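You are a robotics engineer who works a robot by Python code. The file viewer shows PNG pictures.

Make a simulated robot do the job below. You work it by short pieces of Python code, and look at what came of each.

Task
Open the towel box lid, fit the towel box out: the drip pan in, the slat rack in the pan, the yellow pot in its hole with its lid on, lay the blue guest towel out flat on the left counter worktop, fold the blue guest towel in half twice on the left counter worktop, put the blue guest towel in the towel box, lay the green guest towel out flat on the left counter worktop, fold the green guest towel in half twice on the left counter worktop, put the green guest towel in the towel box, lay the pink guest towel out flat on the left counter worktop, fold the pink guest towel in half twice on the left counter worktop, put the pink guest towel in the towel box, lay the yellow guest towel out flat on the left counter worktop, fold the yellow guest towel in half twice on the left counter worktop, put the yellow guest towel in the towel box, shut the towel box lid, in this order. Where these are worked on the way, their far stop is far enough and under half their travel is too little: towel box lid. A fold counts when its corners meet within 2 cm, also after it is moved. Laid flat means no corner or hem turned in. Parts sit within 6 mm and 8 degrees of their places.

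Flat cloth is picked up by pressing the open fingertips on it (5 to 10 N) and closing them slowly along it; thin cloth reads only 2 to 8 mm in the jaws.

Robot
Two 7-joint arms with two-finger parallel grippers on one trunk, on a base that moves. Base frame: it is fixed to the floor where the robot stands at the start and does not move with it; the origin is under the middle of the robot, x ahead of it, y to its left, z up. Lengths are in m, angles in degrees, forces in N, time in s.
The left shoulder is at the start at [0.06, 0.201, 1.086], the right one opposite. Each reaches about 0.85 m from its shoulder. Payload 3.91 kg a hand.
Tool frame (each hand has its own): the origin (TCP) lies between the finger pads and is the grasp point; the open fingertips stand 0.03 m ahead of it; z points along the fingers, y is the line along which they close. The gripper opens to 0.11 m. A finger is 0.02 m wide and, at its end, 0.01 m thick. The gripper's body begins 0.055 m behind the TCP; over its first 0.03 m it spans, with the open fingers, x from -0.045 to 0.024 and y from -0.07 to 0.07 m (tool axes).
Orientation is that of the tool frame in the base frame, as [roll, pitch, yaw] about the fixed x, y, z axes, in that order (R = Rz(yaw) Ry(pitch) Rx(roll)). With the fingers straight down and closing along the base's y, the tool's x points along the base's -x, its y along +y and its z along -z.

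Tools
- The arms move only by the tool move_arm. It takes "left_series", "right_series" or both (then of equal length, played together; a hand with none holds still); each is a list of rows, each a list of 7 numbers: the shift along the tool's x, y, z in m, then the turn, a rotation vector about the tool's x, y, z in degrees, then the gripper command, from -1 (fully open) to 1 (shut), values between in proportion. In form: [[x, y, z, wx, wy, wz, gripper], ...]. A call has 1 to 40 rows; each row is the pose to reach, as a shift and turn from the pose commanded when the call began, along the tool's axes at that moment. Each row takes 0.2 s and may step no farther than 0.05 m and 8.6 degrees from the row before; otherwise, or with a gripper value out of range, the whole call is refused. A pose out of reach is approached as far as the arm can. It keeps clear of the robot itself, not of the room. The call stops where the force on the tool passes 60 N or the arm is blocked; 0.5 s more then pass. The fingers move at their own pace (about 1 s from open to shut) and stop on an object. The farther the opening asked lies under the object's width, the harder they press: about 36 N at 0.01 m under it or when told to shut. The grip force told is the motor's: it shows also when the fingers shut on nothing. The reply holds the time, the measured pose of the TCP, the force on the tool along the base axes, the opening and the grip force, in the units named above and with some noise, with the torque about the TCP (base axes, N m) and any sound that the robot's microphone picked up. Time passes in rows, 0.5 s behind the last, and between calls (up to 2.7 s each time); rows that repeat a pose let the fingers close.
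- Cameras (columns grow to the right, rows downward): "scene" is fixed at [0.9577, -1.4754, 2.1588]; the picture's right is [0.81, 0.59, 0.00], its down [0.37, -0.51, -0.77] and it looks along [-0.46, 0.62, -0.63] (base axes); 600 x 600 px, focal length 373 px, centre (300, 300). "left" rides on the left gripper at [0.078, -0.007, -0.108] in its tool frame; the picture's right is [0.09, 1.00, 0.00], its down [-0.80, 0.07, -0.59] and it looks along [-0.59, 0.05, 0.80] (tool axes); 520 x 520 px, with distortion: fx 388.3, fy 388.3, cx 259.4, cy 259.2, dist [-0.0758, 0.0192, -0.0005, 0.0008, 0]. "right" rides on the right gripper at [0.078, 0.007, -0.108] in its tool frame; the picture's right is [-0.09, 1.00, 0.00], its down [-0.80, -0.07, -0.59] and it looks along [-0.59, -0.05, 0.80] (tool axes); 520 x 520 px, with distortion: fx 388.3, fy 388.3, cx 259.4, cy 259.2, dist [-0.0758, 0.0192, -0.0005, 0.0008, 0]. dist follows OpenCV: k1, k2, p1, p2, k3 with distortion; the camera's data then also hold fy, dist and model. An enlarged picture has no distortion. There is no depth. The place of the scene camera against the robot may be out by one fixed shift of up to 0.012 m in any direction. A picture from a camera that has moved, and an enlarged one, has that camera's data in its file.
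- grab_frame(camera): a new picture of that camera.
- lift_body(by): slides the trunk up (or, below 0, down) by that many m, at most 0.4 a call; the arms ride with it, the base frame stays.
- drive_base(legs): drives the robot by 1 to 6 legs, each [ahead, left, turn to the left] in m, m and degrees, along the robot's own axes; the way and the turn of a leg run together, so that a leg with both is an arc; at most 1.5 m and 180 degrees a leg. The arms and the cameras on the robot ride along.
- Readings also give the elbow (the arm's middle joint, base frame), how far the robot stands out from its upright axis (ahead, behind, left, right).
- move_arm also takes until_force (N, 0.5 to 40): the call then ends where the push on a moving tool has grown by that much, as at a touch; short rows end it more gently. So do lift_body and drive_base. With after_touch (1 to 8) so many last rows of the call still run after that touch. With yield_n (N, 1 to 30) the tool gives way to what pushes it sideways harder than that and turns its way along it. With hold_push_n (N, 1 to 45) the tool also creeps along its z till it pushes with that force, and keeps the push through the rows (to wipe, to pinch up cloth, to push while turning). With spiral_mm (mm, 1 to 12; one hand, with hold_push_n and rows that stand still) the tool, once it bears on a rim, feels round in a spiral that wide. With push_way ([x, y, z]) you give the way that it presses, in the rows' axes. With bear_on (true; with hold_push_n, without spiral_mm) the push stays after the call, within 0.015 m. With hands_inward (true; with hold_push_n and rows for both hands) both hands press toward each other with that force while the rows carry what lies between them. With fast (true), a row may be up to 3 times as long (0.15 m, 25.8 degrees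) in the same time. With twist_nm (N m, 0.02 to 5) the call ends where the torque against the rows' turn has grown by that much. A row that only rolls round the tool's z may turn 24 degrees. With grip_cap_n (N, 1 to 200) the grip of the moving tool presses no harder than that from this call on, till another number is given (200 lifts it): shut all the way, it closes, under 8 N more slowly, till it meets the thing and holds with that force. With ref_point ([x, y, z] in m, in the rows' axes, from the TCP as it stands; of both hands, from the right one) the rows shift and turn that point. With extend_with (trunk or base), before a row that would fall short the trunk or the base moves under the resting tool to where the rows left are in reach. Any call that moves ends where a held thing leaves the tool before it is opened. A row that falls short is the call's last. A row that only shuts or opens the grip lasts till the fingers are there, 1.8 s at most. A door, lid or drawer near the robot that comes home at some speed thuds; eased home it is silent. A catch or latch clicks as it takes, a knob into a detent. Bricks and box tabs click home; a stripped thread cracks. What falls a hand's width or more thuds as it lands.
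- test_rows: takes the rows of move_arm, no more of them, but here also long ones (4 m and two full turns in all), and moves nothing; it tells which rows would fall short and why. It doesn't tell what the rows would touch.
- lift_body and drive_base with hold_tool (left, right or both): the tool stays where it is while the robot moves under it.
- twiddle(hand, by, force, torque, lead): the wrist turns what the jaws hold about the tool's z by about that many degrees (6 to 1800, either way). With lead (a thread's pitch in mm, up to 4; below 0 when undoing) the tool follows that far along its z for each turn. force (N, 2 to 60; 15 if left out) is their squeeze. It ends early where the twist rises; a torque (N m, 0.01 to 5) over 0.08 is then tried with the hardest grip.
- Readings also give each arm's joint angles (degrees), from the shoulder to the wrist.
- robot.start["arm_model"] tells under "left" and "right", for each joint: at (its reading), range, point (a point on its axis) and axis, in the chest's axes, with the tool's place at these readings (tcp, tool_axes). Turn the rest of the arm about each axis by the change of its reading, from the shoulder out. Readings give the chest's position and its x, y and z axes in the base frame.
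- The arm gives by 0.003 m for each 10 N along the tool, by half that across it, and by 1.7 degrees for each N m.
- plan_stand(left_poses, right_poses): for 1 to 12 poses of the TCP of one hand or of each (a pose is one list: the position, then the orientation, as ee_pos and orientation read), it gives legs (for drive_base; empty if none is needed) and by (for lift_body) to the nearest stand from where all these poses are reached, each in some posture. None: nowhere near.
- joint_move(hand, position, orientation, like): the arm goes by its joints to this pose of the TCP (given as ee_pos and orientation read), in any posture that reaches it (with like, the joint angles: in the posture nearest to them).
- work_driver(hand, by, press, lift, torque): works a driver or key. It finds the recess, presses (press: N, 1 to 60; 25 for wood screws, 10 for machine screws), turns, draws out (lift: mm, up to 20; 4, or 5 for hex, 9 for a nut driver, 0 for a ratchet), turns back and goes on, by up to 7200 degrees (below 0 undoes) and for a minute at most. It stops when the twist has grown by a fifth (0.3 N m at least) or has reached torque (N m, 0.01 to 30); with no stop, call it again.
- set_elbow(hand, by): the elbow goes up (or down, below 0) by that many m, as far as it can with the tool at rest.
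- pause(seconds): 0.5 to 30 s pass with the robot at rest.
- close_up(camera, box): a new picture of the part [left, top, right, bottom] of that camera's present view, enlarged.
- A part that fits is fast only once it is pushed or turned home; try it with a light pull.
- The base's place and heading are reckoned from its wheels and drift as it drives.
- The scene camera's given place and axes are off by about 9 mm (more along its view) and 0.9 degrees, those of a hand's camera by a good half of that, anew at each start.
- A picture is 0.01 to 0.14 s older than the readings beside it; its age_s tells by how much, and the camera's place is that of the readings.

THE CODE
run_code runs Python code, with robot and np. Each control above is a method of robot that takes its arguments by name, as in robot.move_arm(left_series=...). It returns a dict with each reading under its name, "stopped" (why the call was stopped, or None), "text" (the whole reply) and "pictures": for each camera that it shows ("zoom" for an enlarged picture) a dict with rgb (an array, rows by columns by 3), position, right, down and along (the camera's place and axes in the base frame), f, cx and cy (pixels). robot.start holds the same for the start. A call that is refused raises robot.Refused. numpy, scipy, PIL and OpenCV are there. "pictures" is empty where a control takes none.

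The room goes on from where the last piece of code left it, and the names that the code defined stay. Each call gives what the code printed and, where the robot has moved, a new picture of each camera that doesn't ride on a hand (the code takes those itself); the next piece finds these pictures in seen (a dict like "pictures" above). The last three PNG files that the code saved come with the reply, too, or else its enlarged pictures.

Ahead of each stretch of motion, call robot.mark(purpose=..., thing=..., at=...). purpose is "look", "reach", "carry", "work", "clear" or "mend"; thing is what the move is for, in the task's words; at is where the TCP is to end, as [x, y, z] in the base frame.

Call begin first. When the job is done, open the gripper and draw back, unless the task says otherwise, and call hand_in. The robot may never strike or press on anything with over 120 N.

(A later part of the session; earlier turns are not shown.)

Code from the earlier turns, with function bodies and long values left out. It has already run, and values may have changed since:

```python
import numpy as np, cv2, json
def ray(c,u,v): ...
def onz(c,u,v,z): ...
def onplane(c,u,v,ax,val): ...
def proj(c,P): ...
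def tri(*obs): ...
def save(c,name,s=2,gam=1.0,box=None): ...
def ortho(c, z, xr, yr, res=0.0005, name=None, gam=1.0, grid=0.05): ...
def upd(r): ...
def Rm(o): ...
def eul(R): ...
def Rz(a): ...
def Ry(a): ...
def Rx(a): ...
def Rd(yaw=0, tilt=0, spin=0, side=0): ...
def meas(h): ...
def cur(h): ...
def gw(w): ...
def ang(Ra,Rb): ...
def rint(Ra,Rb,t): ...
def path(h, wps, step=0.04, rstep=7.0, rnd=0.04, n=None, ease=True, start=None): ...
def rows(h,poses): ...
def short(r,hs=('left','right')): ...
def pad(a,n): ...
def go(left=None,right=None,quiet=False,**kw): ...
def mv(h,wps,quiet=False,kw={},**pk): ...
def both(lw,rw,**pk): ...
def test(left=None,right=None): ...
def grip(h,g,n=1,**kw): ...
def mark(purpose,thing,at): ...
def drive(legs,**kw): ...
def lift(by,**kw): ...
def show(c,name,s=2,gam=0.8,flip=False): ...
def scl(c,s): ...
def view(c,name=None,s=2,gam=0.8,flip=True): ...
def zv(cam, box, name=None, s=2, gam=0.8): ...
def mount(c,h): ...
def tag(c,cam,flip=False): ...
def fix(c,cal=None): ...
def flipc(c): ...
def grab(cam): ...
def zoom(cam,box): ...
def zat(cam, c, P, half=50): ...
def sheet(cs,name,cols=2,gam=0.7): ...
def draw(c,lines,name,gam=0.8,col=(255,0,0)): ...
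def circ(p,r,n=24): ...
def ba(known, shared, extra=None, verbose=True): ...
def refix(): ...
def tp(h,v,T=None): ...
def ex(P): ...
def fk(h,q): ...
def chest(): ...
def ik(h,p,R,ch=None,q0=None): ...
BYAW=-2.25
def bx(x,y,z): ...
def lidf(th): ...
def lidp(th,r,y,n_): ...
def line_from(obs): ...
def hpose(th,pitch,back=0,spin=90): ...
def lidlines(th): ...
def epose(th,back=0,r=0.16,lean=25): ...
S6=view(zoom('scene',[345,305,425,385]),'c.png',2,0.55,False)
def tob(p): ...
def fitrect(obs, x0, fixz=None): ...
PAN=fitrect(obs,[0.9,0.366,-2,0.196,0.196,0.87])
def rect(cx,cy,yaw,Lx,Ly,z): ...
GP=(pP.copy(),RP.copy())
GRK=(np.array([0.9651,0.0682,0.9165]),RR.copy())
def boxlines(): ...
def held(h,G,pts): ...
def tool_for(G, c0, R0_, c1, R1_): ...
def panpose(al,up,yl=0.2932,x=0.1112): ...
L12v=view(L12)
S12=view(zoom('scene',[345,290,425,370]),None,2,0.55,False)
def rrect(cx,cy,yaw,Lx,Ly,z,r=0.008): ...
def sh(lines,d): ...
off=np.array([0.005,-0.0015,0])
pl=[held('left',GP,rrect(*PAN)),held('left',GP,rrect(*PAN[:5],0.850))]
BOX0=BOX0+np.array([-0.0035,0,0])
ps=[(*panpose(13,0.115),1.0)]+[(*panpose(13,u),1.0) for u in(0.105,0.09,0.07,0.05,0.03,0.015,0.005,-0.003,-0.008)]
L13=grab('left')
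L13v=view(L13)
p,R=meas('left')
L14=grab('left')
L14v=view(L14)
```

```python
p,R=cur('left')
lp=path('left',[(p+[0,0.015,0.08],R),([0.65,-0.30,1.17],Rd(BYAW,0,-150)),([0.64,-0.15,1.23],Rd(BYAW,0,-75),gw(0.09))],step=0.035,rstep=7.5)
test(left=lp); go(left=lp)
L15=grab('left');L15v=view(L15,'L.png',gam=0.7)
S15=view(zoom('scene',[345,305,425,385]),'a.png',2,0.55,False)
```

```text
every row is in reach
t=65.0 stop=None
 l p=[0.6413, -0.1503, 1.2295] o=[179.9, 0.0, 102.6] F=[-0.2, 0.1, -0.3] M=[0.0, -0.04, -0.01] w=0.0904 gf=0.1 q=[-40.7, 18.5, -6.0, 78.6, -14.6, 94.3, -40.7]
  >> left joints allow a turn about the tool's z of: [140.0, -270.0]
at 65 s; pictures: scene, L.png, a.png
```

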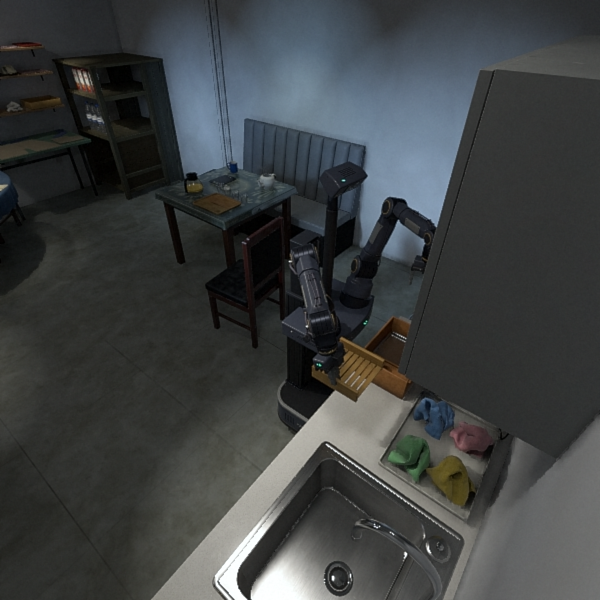

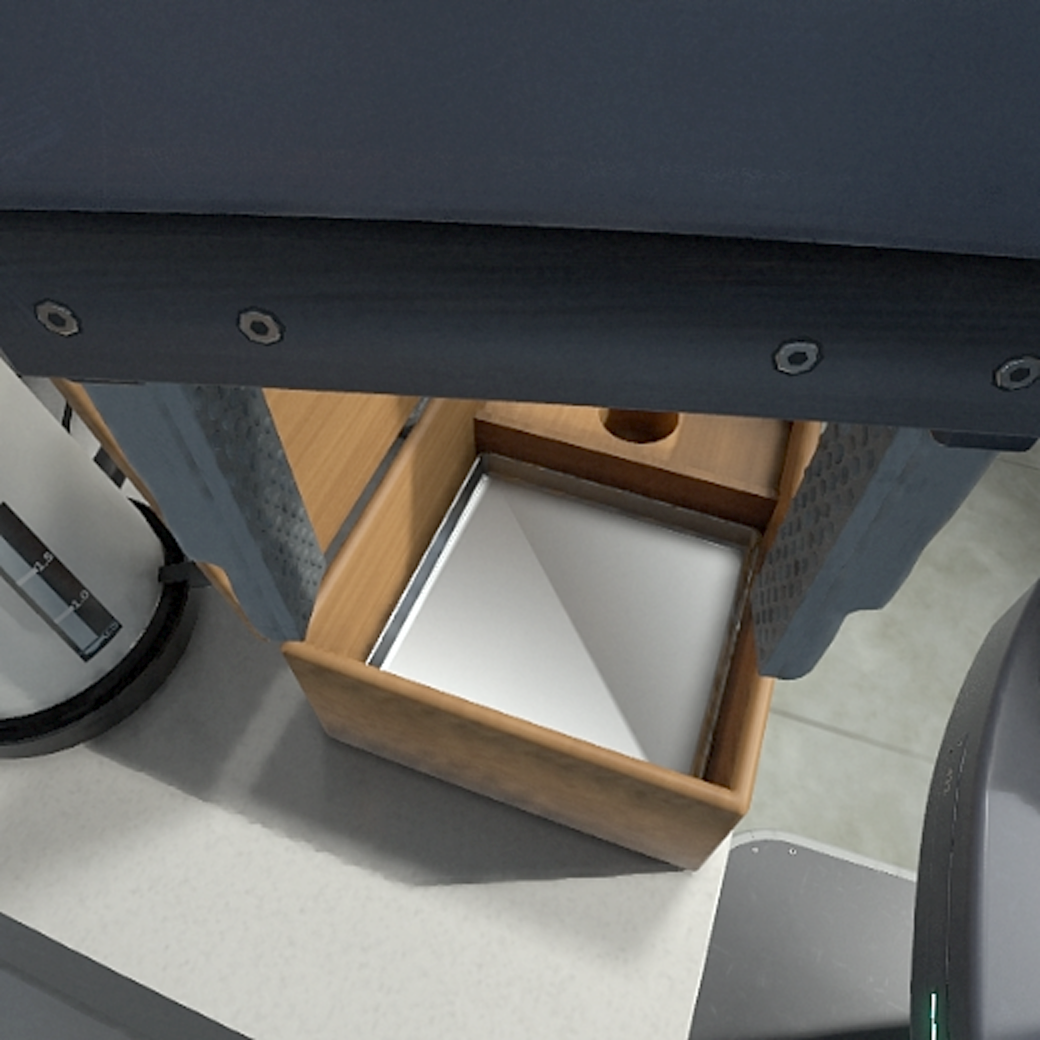

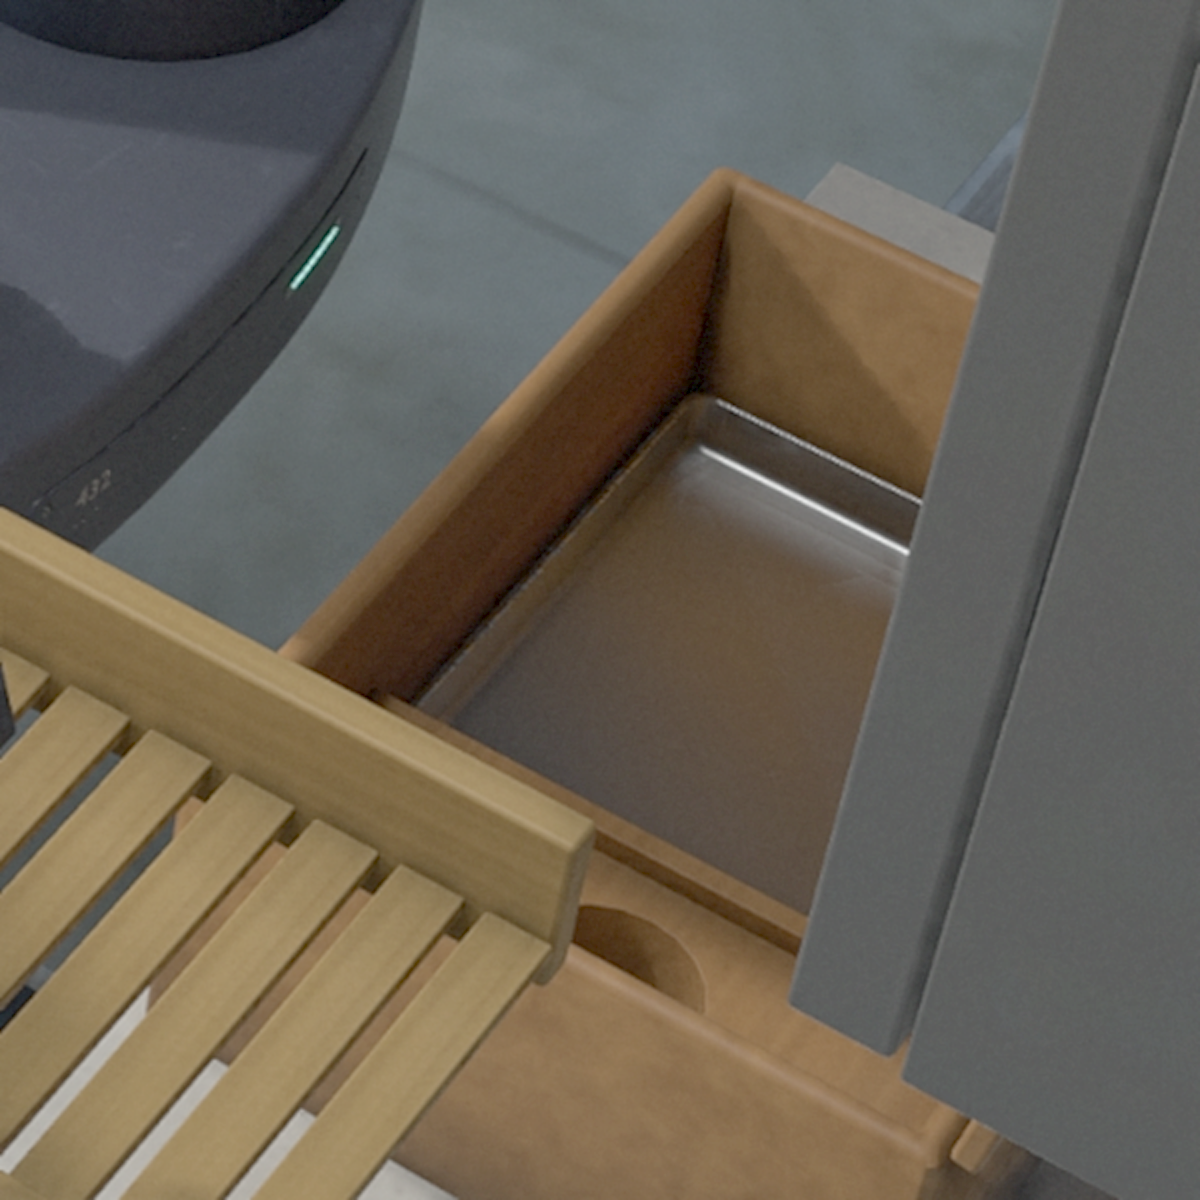

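```python
Ga=zv('left',[340,390,800,850]); 
pc=bx(0.111,0.198,0.033)
draw(Ga,[rrect(pc[0],pc[1],BYAW,0.196,0.196,pc[2])]+boxlines()[:3],'a.png',0.7)
RKc=np.array([0.9715,0.0681,0.852])+Rz(-2.25)@np.array([0,0.0865,0])
def rackpose(al,up,yc=0.199,x=0.111):
    edge=bx(x,yc+0.092,0.010+up); R1_=Rz(BYAW)@Rx(-al); c1=edge+R1_@np.array([0,-0.092,0]); return tool_for(GRK,RKc,Rz(-2.25),c1,R1_)
p,R=rackpose(4,0.115); print(p,tob(rackpose(4,0)[0]+rackpose(4,0)[1][:,2]*0.03))
rp=path('right',[(p+[-0.01,-0.08,0.045],R),(p,R)],step=0.035,rnd=0.06); test(right=rp)
mark('carry','slat rack',rackpose(4,0)[0])
go(right=rp)
L16=grab('left');L16v=view(L16)
def racklines():
    out=[]
    for s in(-1,1):
        c=RKc+Rz(-2.25)@np.array([0,s*0.0865,0])
        out+=[held('right',GRK,rect(c[0],c[1],-2.25,0.178,0.011,z_)) for z_ in(0.9,0.852)]
    return out
draw(L16v,racklines()+boxlines()[:2],'L.png',0.7)
R16=grab('right');R16v=view(R16); draw(R16v,boxlines()+[rrect(pc[0],pc[1],BYAW,0.196,0.196,pc[2])],'R.png',0.7)
```

```text
[ 0.6509 -0.3825  1.1092] [0.1139 0.1153 0.0583]
every row is in reach
t=68.8 stop=None
 r p=[0.6523, -0.3827, 1.1095] o=[-176.0, 17.7, 178.8] F=[0.3, 0.1, -1.8] M=[-0.15, 0.06, -0.02] w=0.0115 gf=36.2 q=[-20.5, 6.8, 2.3, 111.1, -34.3, 58.6, 37.2]
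  >> right joints allow a turn about the tool's z of: [130.0, -210.0]
at 69 s; pictures: scene, a.png, L.png, R.png
```

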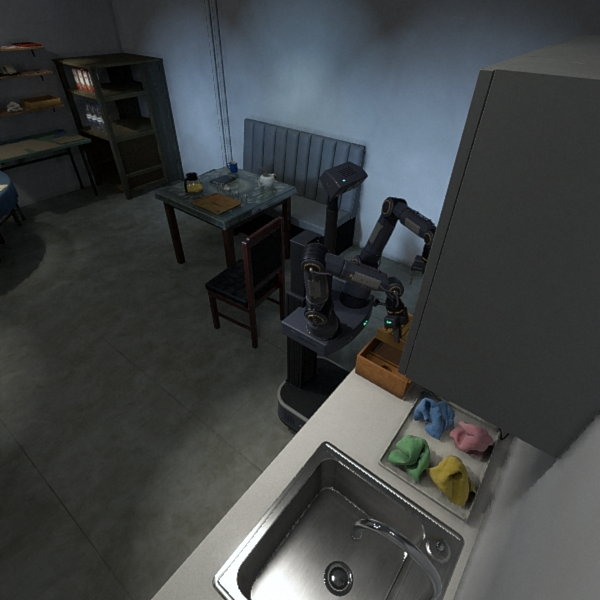

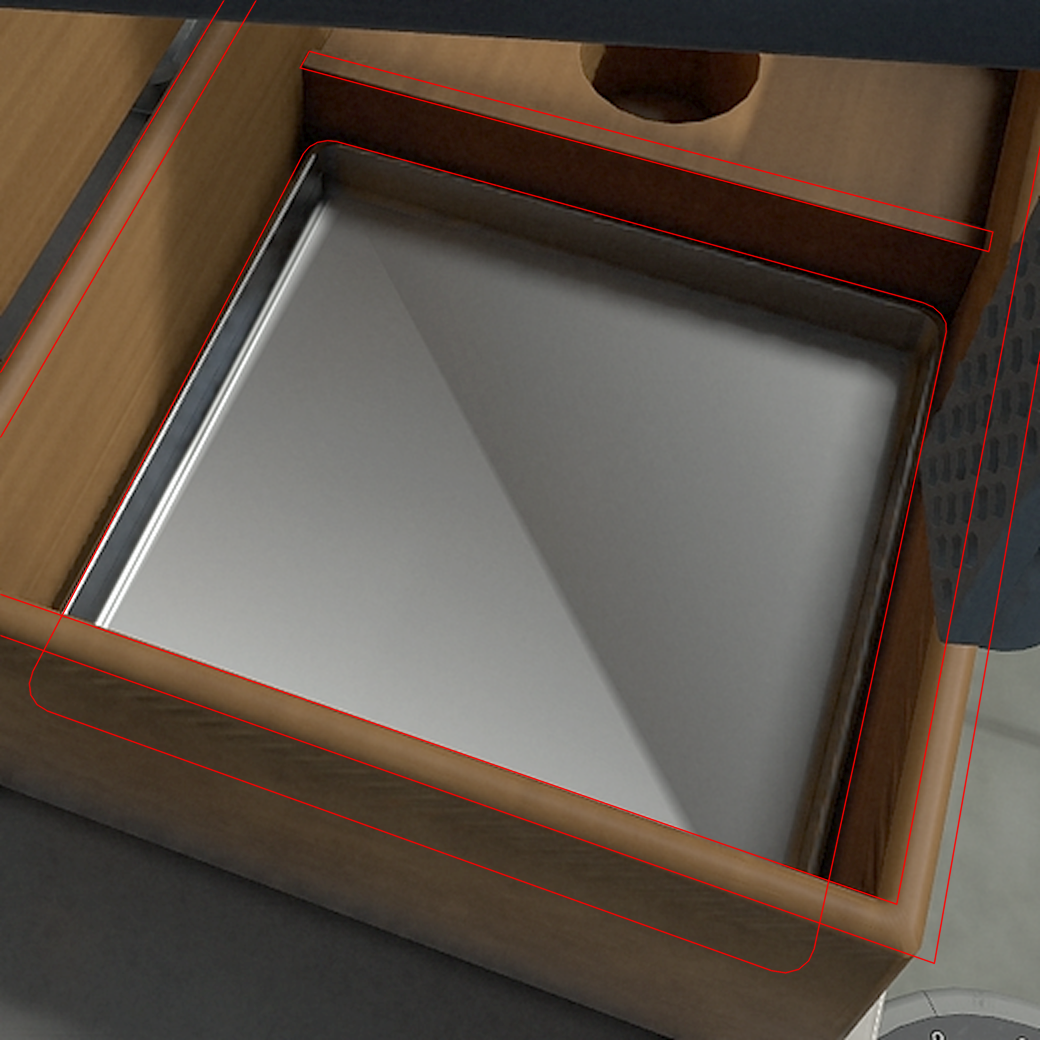

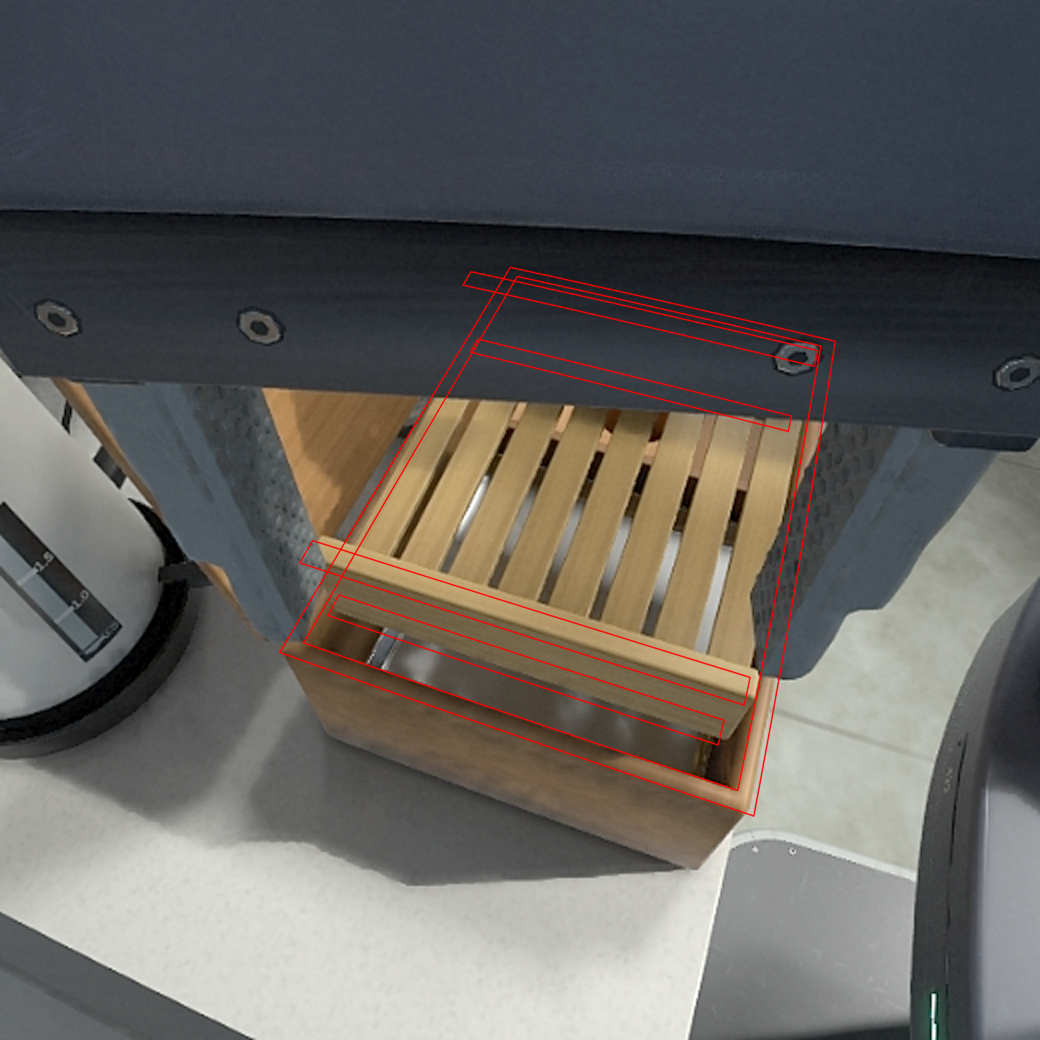

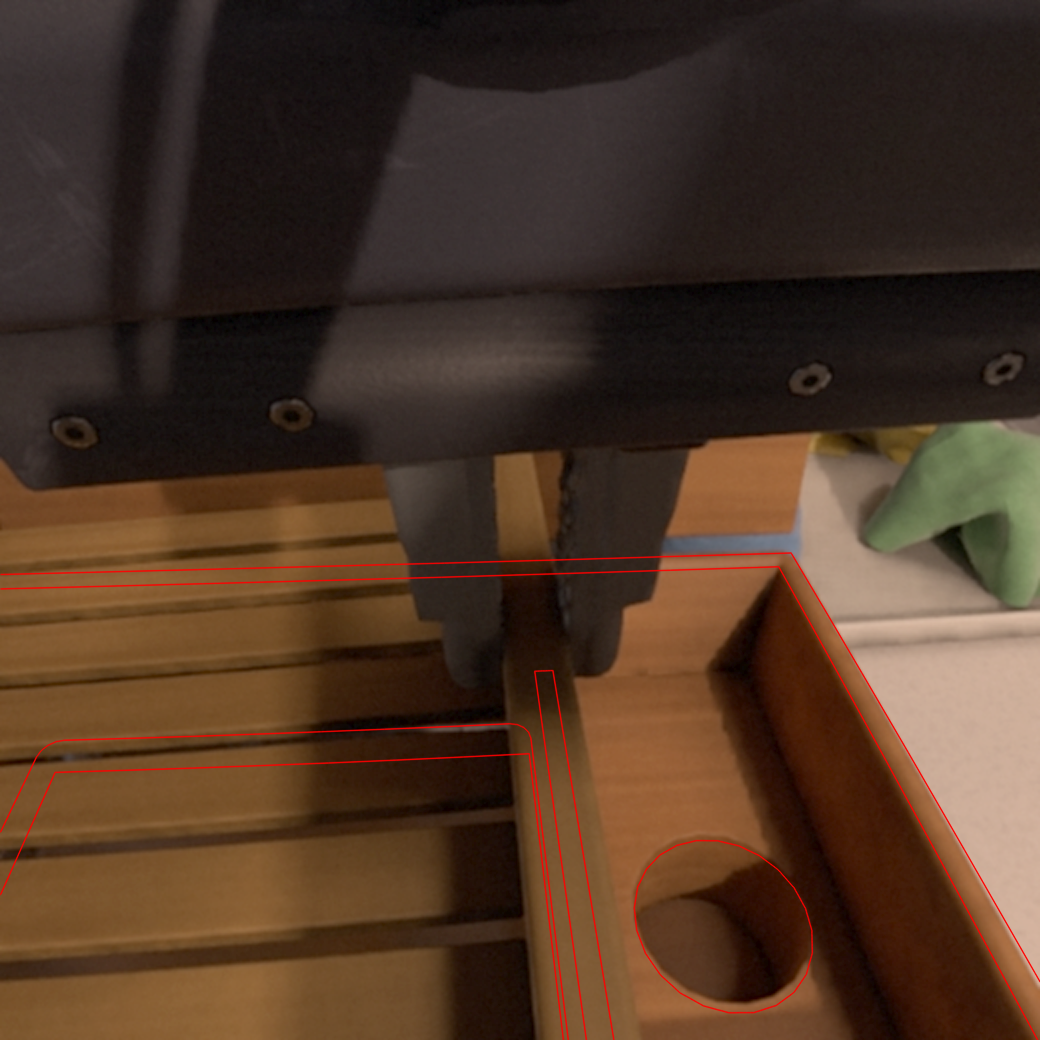

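```python
rp=path('right',[rackpose(4,0.10,0.1995,0.1145),rackpose(4,0.04,0.1995,0.1145)],step=0.02)
go(right=rp)
r=go(right=[(*rackpose(4,u,0.1995,0.1145),1.0) for u in(0.028,0.016,0.008,0.002,-0.004,-0.009)],until_force=2.0)
p,R=meas('right'); print(tob(p+R[:,2]*0.03))
Gb=zv('left',[300,380,800,880]); draw(Gb,racklines()+[rrect(pc[0],pc[1],BYAW,0.196,0.196,pc[2])],'L.png',0.7)
R17=grab('right');R17v=view(R17,'R.png',gam=0.6)
S17=view(zoom('scene',[345,305,425,385]),'a.png',2,0.55,False)
```

```text
t=70.5 stop=None
 r p=[0.655, -0.383, 1.0341] o=[-175.9, 17.7, 178.9] F=[0.4, -0.1, -1.8] M=[-0.15, 0.05, -0.01] w=0.0115 gf=35.7 q=[-18.6, 13.4, -0.7, 118.9, -41.3, 44.6, 44.2]
  >> right joints allow a turn about the tool's z of: [220.0, -220.0]
t=72.8 stop=stopped in row 5 (right hand): the force on the tool changed by as much as was asked; the commanded pose now lies on the row's line, as far along as the tool got
 r p=[0.6551, -0.383, 0.9998] o=[-175.7, 17.6, 178.9] F=[0.2, -0.3, -0.6] M=[-0.18, 0.08, -0.02] w=0.0115 gf=36.1 q=[-18.5, 17.6, -2.9, 121.5, -46.1, 38.5, 49.1]
  >> right joints allow a turn about the tool's z of: [220.0, -230.0] | stopped in row 5 (right hand): the force on the tool changed by as much as was asked; the commanded pose now lies on the row's line, as far along as the tool got
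[0.1179 0.1149 0.0639]
at 73 s; pictures: scene, L.png, R.png, a.png
```

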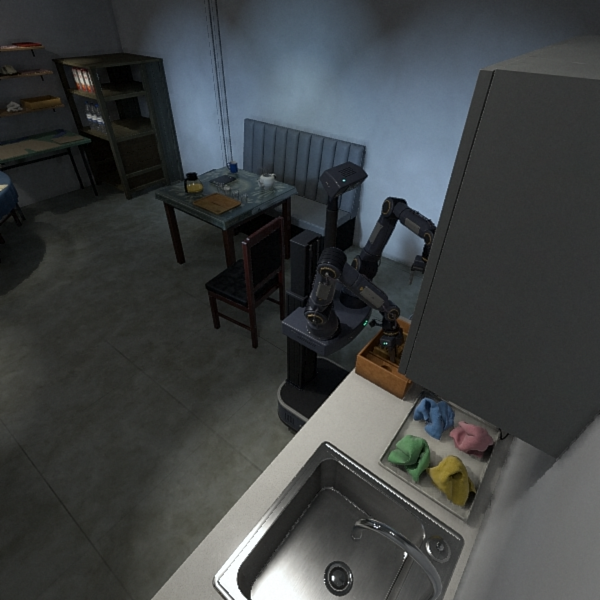

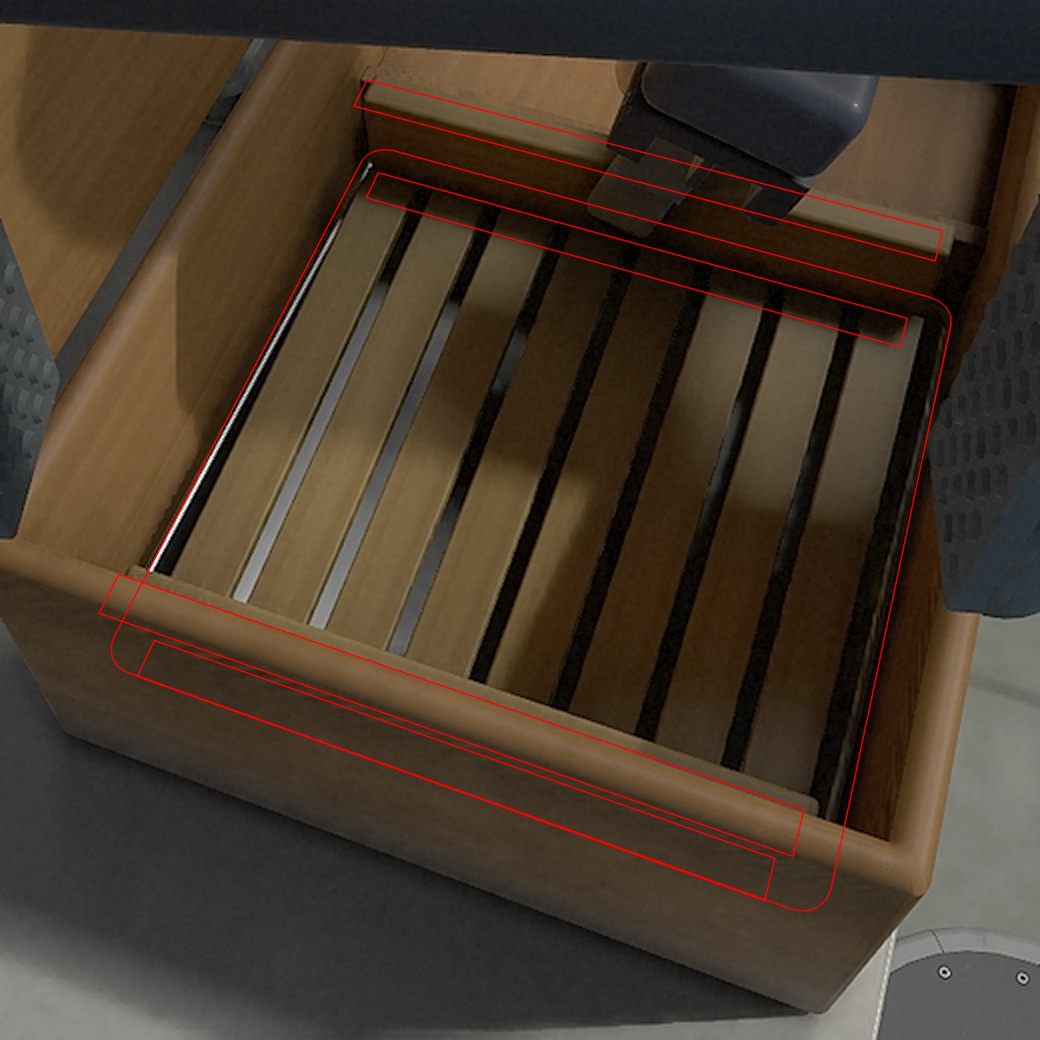

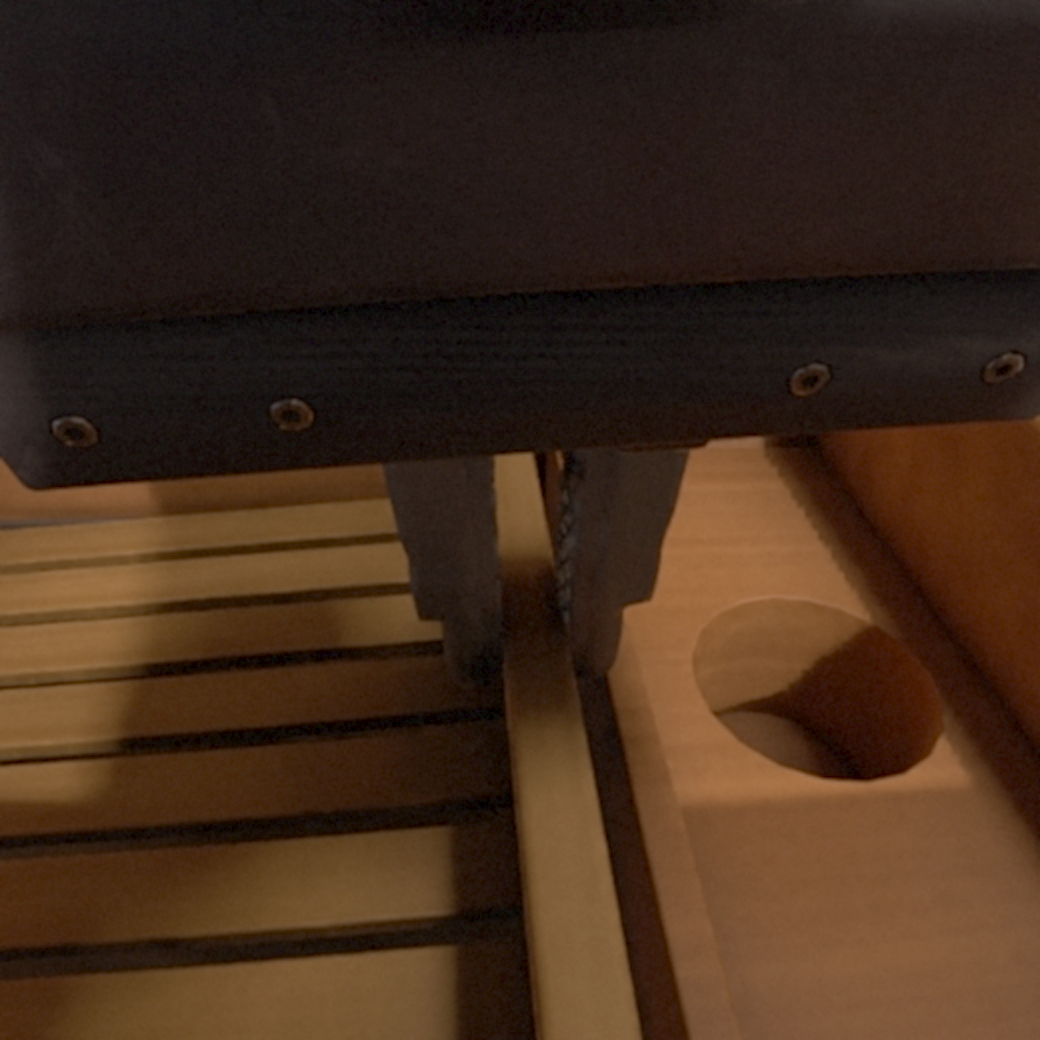

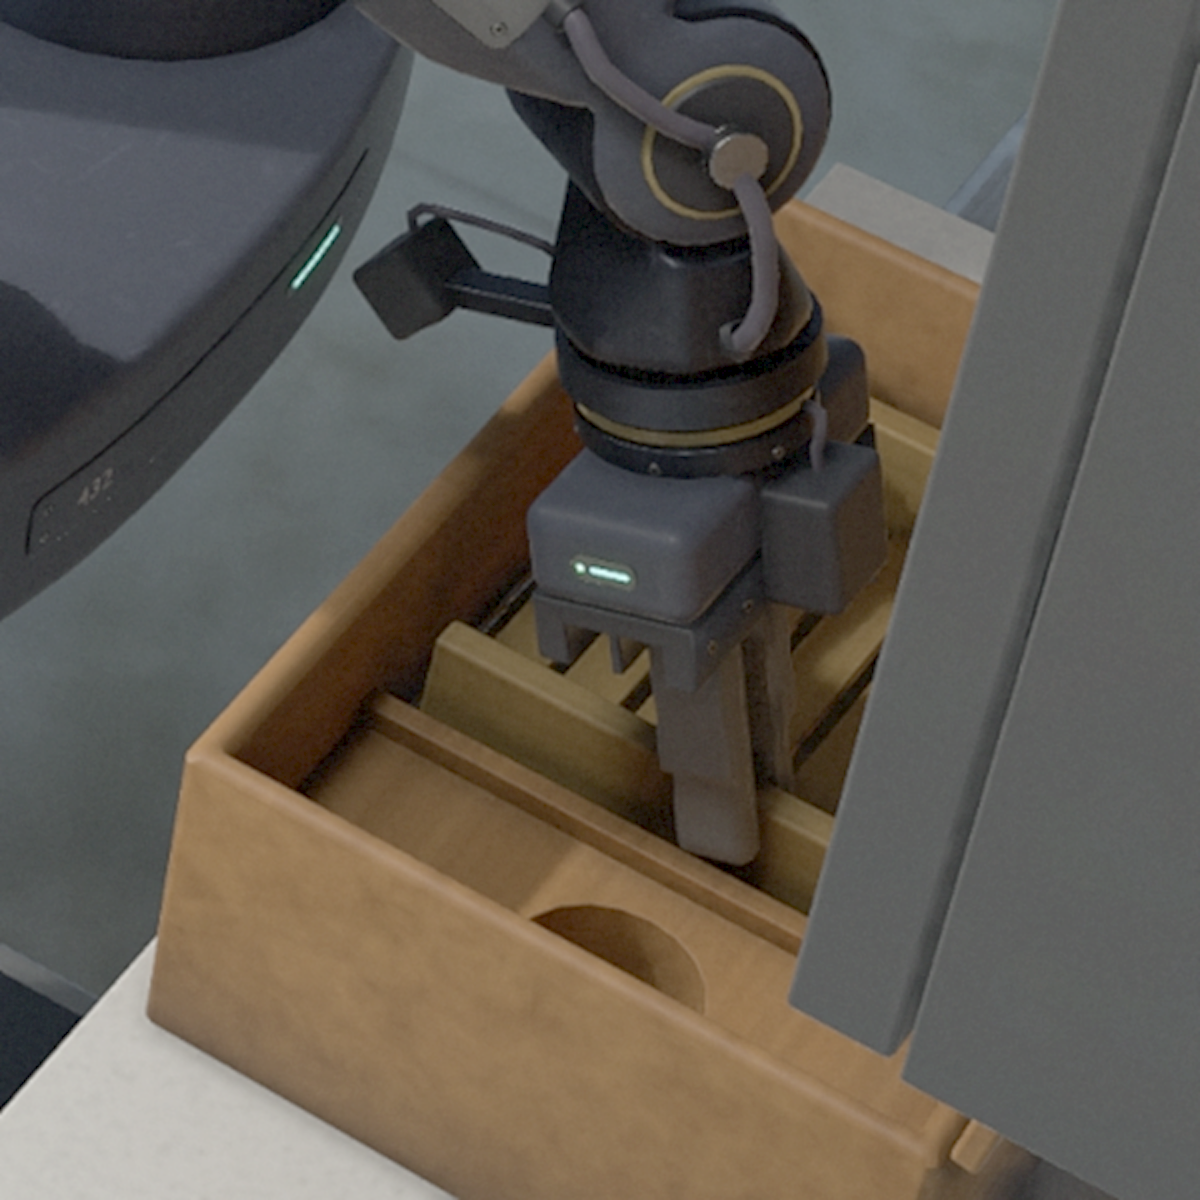

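```python
p,R=meas('right'); tip=p+R[:,2]*0.03+[0,0,0.0008]
R2_=Rz(BYAW)@Rx(-1.6)@Rz(-BYAW)@R; p2=tip-R2_[:,2]*0.03
go(right=[(p2,R2_,1.0),(p2,R2_,1.0),(p2,R2_,gw(0.02)),(p2,R2_,gw(0.02))],quiet=True)
mark('clear','slat rack',[0.60,-0.36,1.23])
rp=path('right',[(p2+[-0.005,0,0.07],R2_,gw(0.03)),([0.62,-0.36,1.22],Rd(0,4),gw(0.085))],step=0.035)
go(right=rp)
Gc=zv('left',[300,380,800,880]); 
rc=bx(0.111,0.199,0)
def rackat(rc,yaw=BYAW): return [rect(*(rc+Rz(yaw)@np.array([0,s*0.0865,0]))[:2],yaw,0.178,0.011,0.9074+0.058) for s in(-1,1)]
draw(Gc,rackat(rc)+[rrect(pc[0],pc[1],BYAW,0.196,0.196,pc[2])],'L.png',0.7)
Gd=zv('right',[200,500,740,1040]); draw(Gd,rackat(rc)+boxlines()[1:4],'R.png',0.6)
S18=view(zoom('scene',[345,305,425,385]),'a.png',2,0.55,False)
```

```text
t=75.9 stop=None
 r p=[0.6193, -0.3593, 1.2199] o=[179.9, 4.1, -179.7] F=[0.2, -0.1, -0.3] M=[0.02, 0.03, 0.0] w=0.0846 gf=0.1 q=[-24.1, 6.7, 5.5, 90.0, -20.0, 89.7, 28.3]
  >> right joints allow a turn about the tool's z of: [140.0, -200.0]
at 76 s; pictures: scene, L.png, R.png, a.png
```

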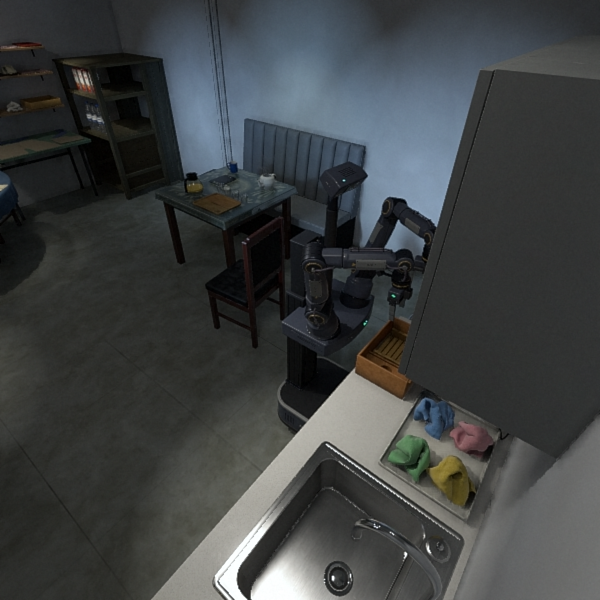

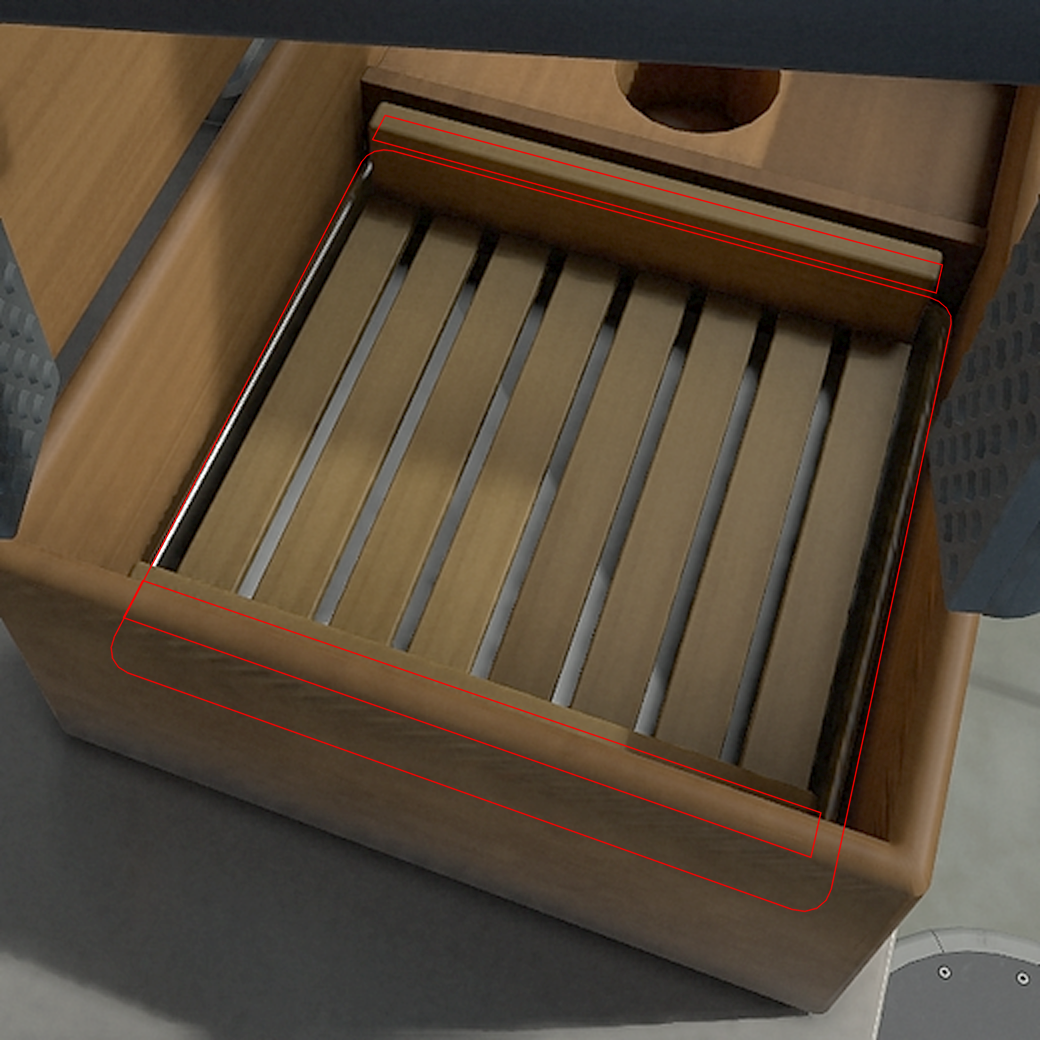

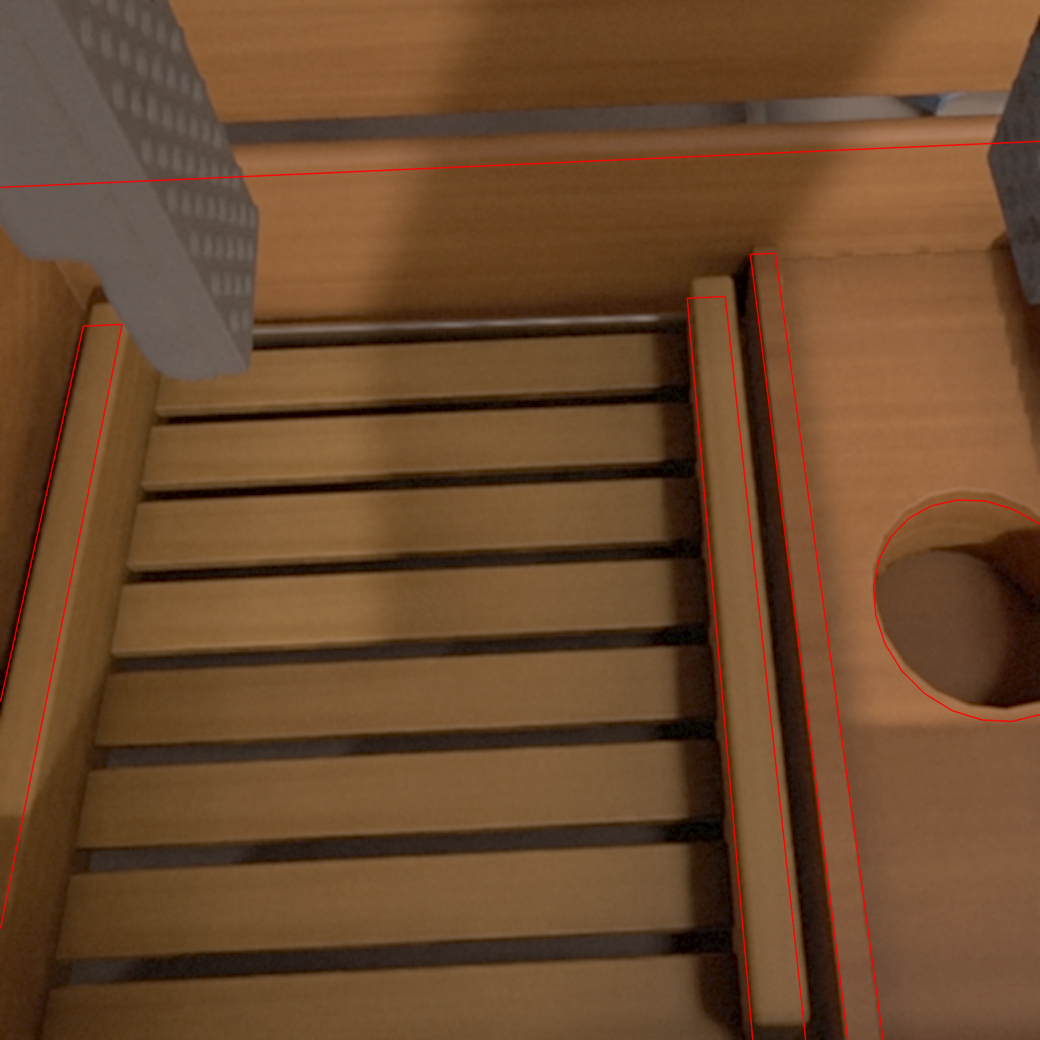

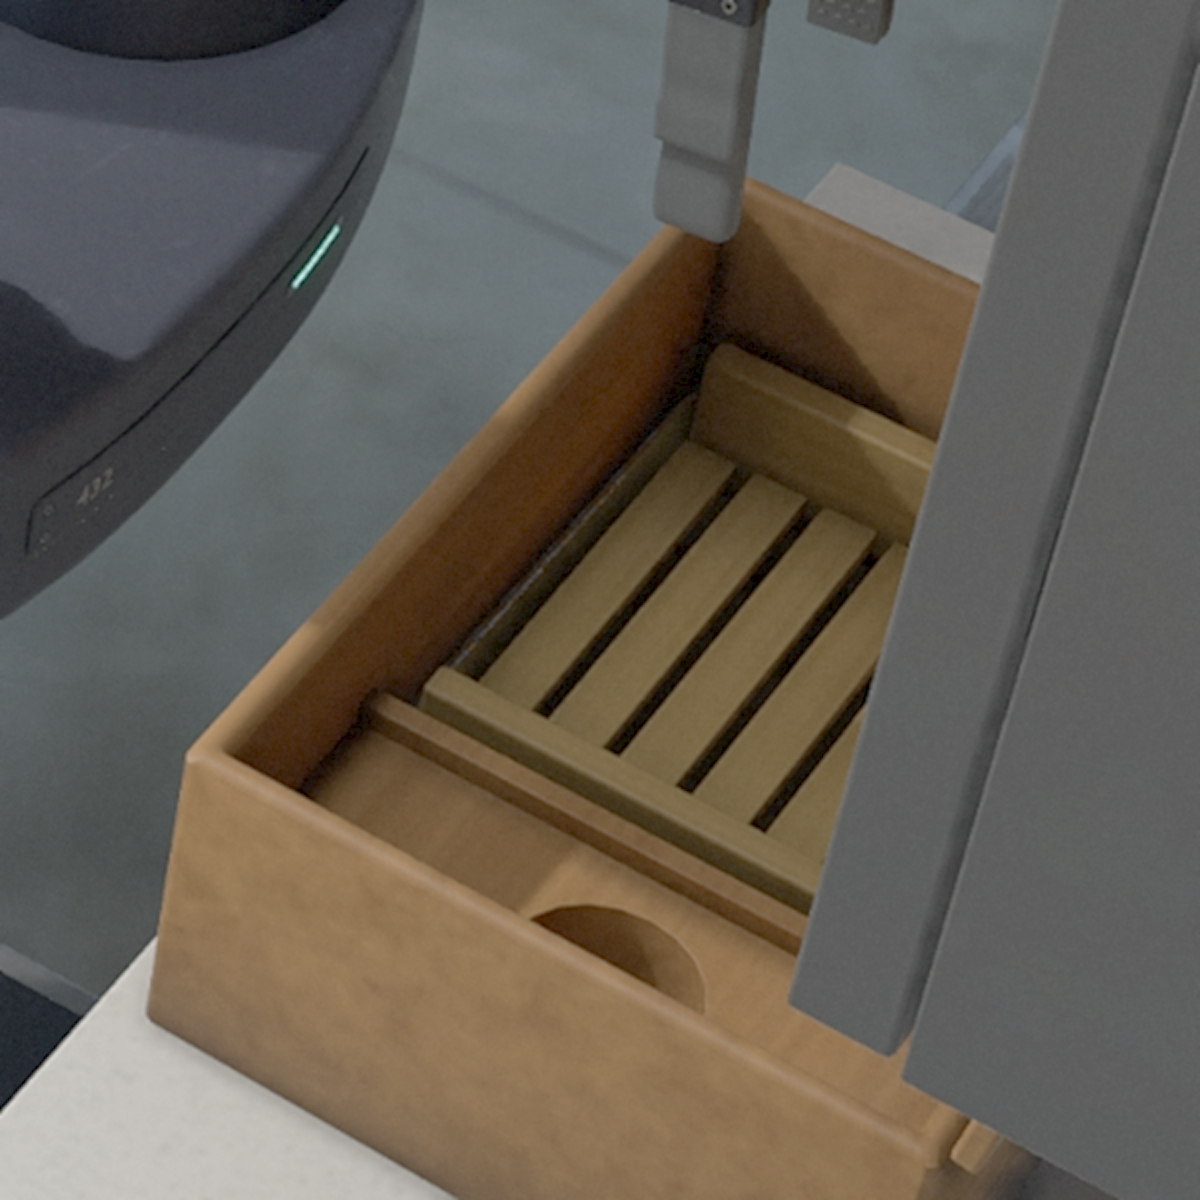

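```python
Z=0.9074
for nm,a,b,c in [('right board back mid',(Gc,376,113),(Gd,712,276),None),('right board front mid',(Gc,940,268),(Gd,781,1017),None),('divider back mid',(Gc,365,73),(Gd,764,248),None)]:
    p,e=tri(a,b); print(nm,tob(p),e)
print('left board back inner',tob(tri((Gc,135,562),(Gd,128,303))[0]))
for c,pts in((Gd,[(712,276),(781,1017),(764,248),(112,303),(731,276),(753,248),(967,491),(1003,706),(400,323)]),(Gc,[(376,113),(940,268),(365,73),(987,238),(135,562),(818,792)]),(S18,[(433,680),(370,698),(722,346)])):
    print([tob(onz(c,u,v,Z+0.060))[:2] for u,v in pts])
```

```text
right board back mid [0.2021 0.1109 0.0635] [0.0012, 0.0012]
right board front mid [0.0246 0.1125 0.0636] [0.0018, 0.0018]
divider back mid [0.2121 0.0947 0.0618] [0.0009, 0.0009]
left board back inner [0.203  0.2776 0.0629]
[array([0.2056, 0.1103]), array([0.0267, 0.1117]), array([0.2143, 0.0942]), array([0.2058, 0.2832]), array([0.2053, 0.1048]), array([0.2145, 0.0974]), array([0.1377, 0.0498]), array([0.0851, 0.052 ]), array([0.1949, 0.2   ])]
[array([0.2022, 0.1089]), array([0.0225, 0.1102]), array([0.212 , 0.0937]), array([0.0112, 0.0942]), array([0.2033, 0.2768]), array([0.0237, 0.2762])]
[array([0.0276, 0.1102]), array([0.0171, 0.0927]), array([0.0273, 0.2874])]
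at 76 s; pictures: none, as the robot has not moved
```

```python
mark('reach','yellow pot',[0.645,0.03,1.22])
r=drive([[0.012,0.39,0]])
L19=grab('left');R19=grab('right');L19v=view(L19,'L.png');R19v=view(R19,'R.png',gam=0.7)
```

```text
t=78.5 stop=None
 l p=[0.6636, 0.2419, 1.2296] o=[179.8, 0.0, 102.3] F=[-0.4, -0.1, -0.5] M=[0.02, -0.06, 0.01] w=0.0904 gf=0.0 q=[-40.8, 18.5, -6.0, 78.6, -14.6, 94.3, -40.7]
 r p=[0.6411, 0.032, 1.2196] o=[179.9, 4.2, 180.0] F=[0.1, -0.2, -0.4] M=[0.01, 0.01, 0.0] w=0.0846 gf=0.0 q=[-24.1, 6.6, 5.5, 90.1, -20.0, 89.7, 28.3]
[0.2616, 0.1913, -1.6] [0.46, 0.29, 0.32, 0.38] [0.2654, 0.1883, 1.0853]
at 78 s; pictures: scene, L.png, R.png
```

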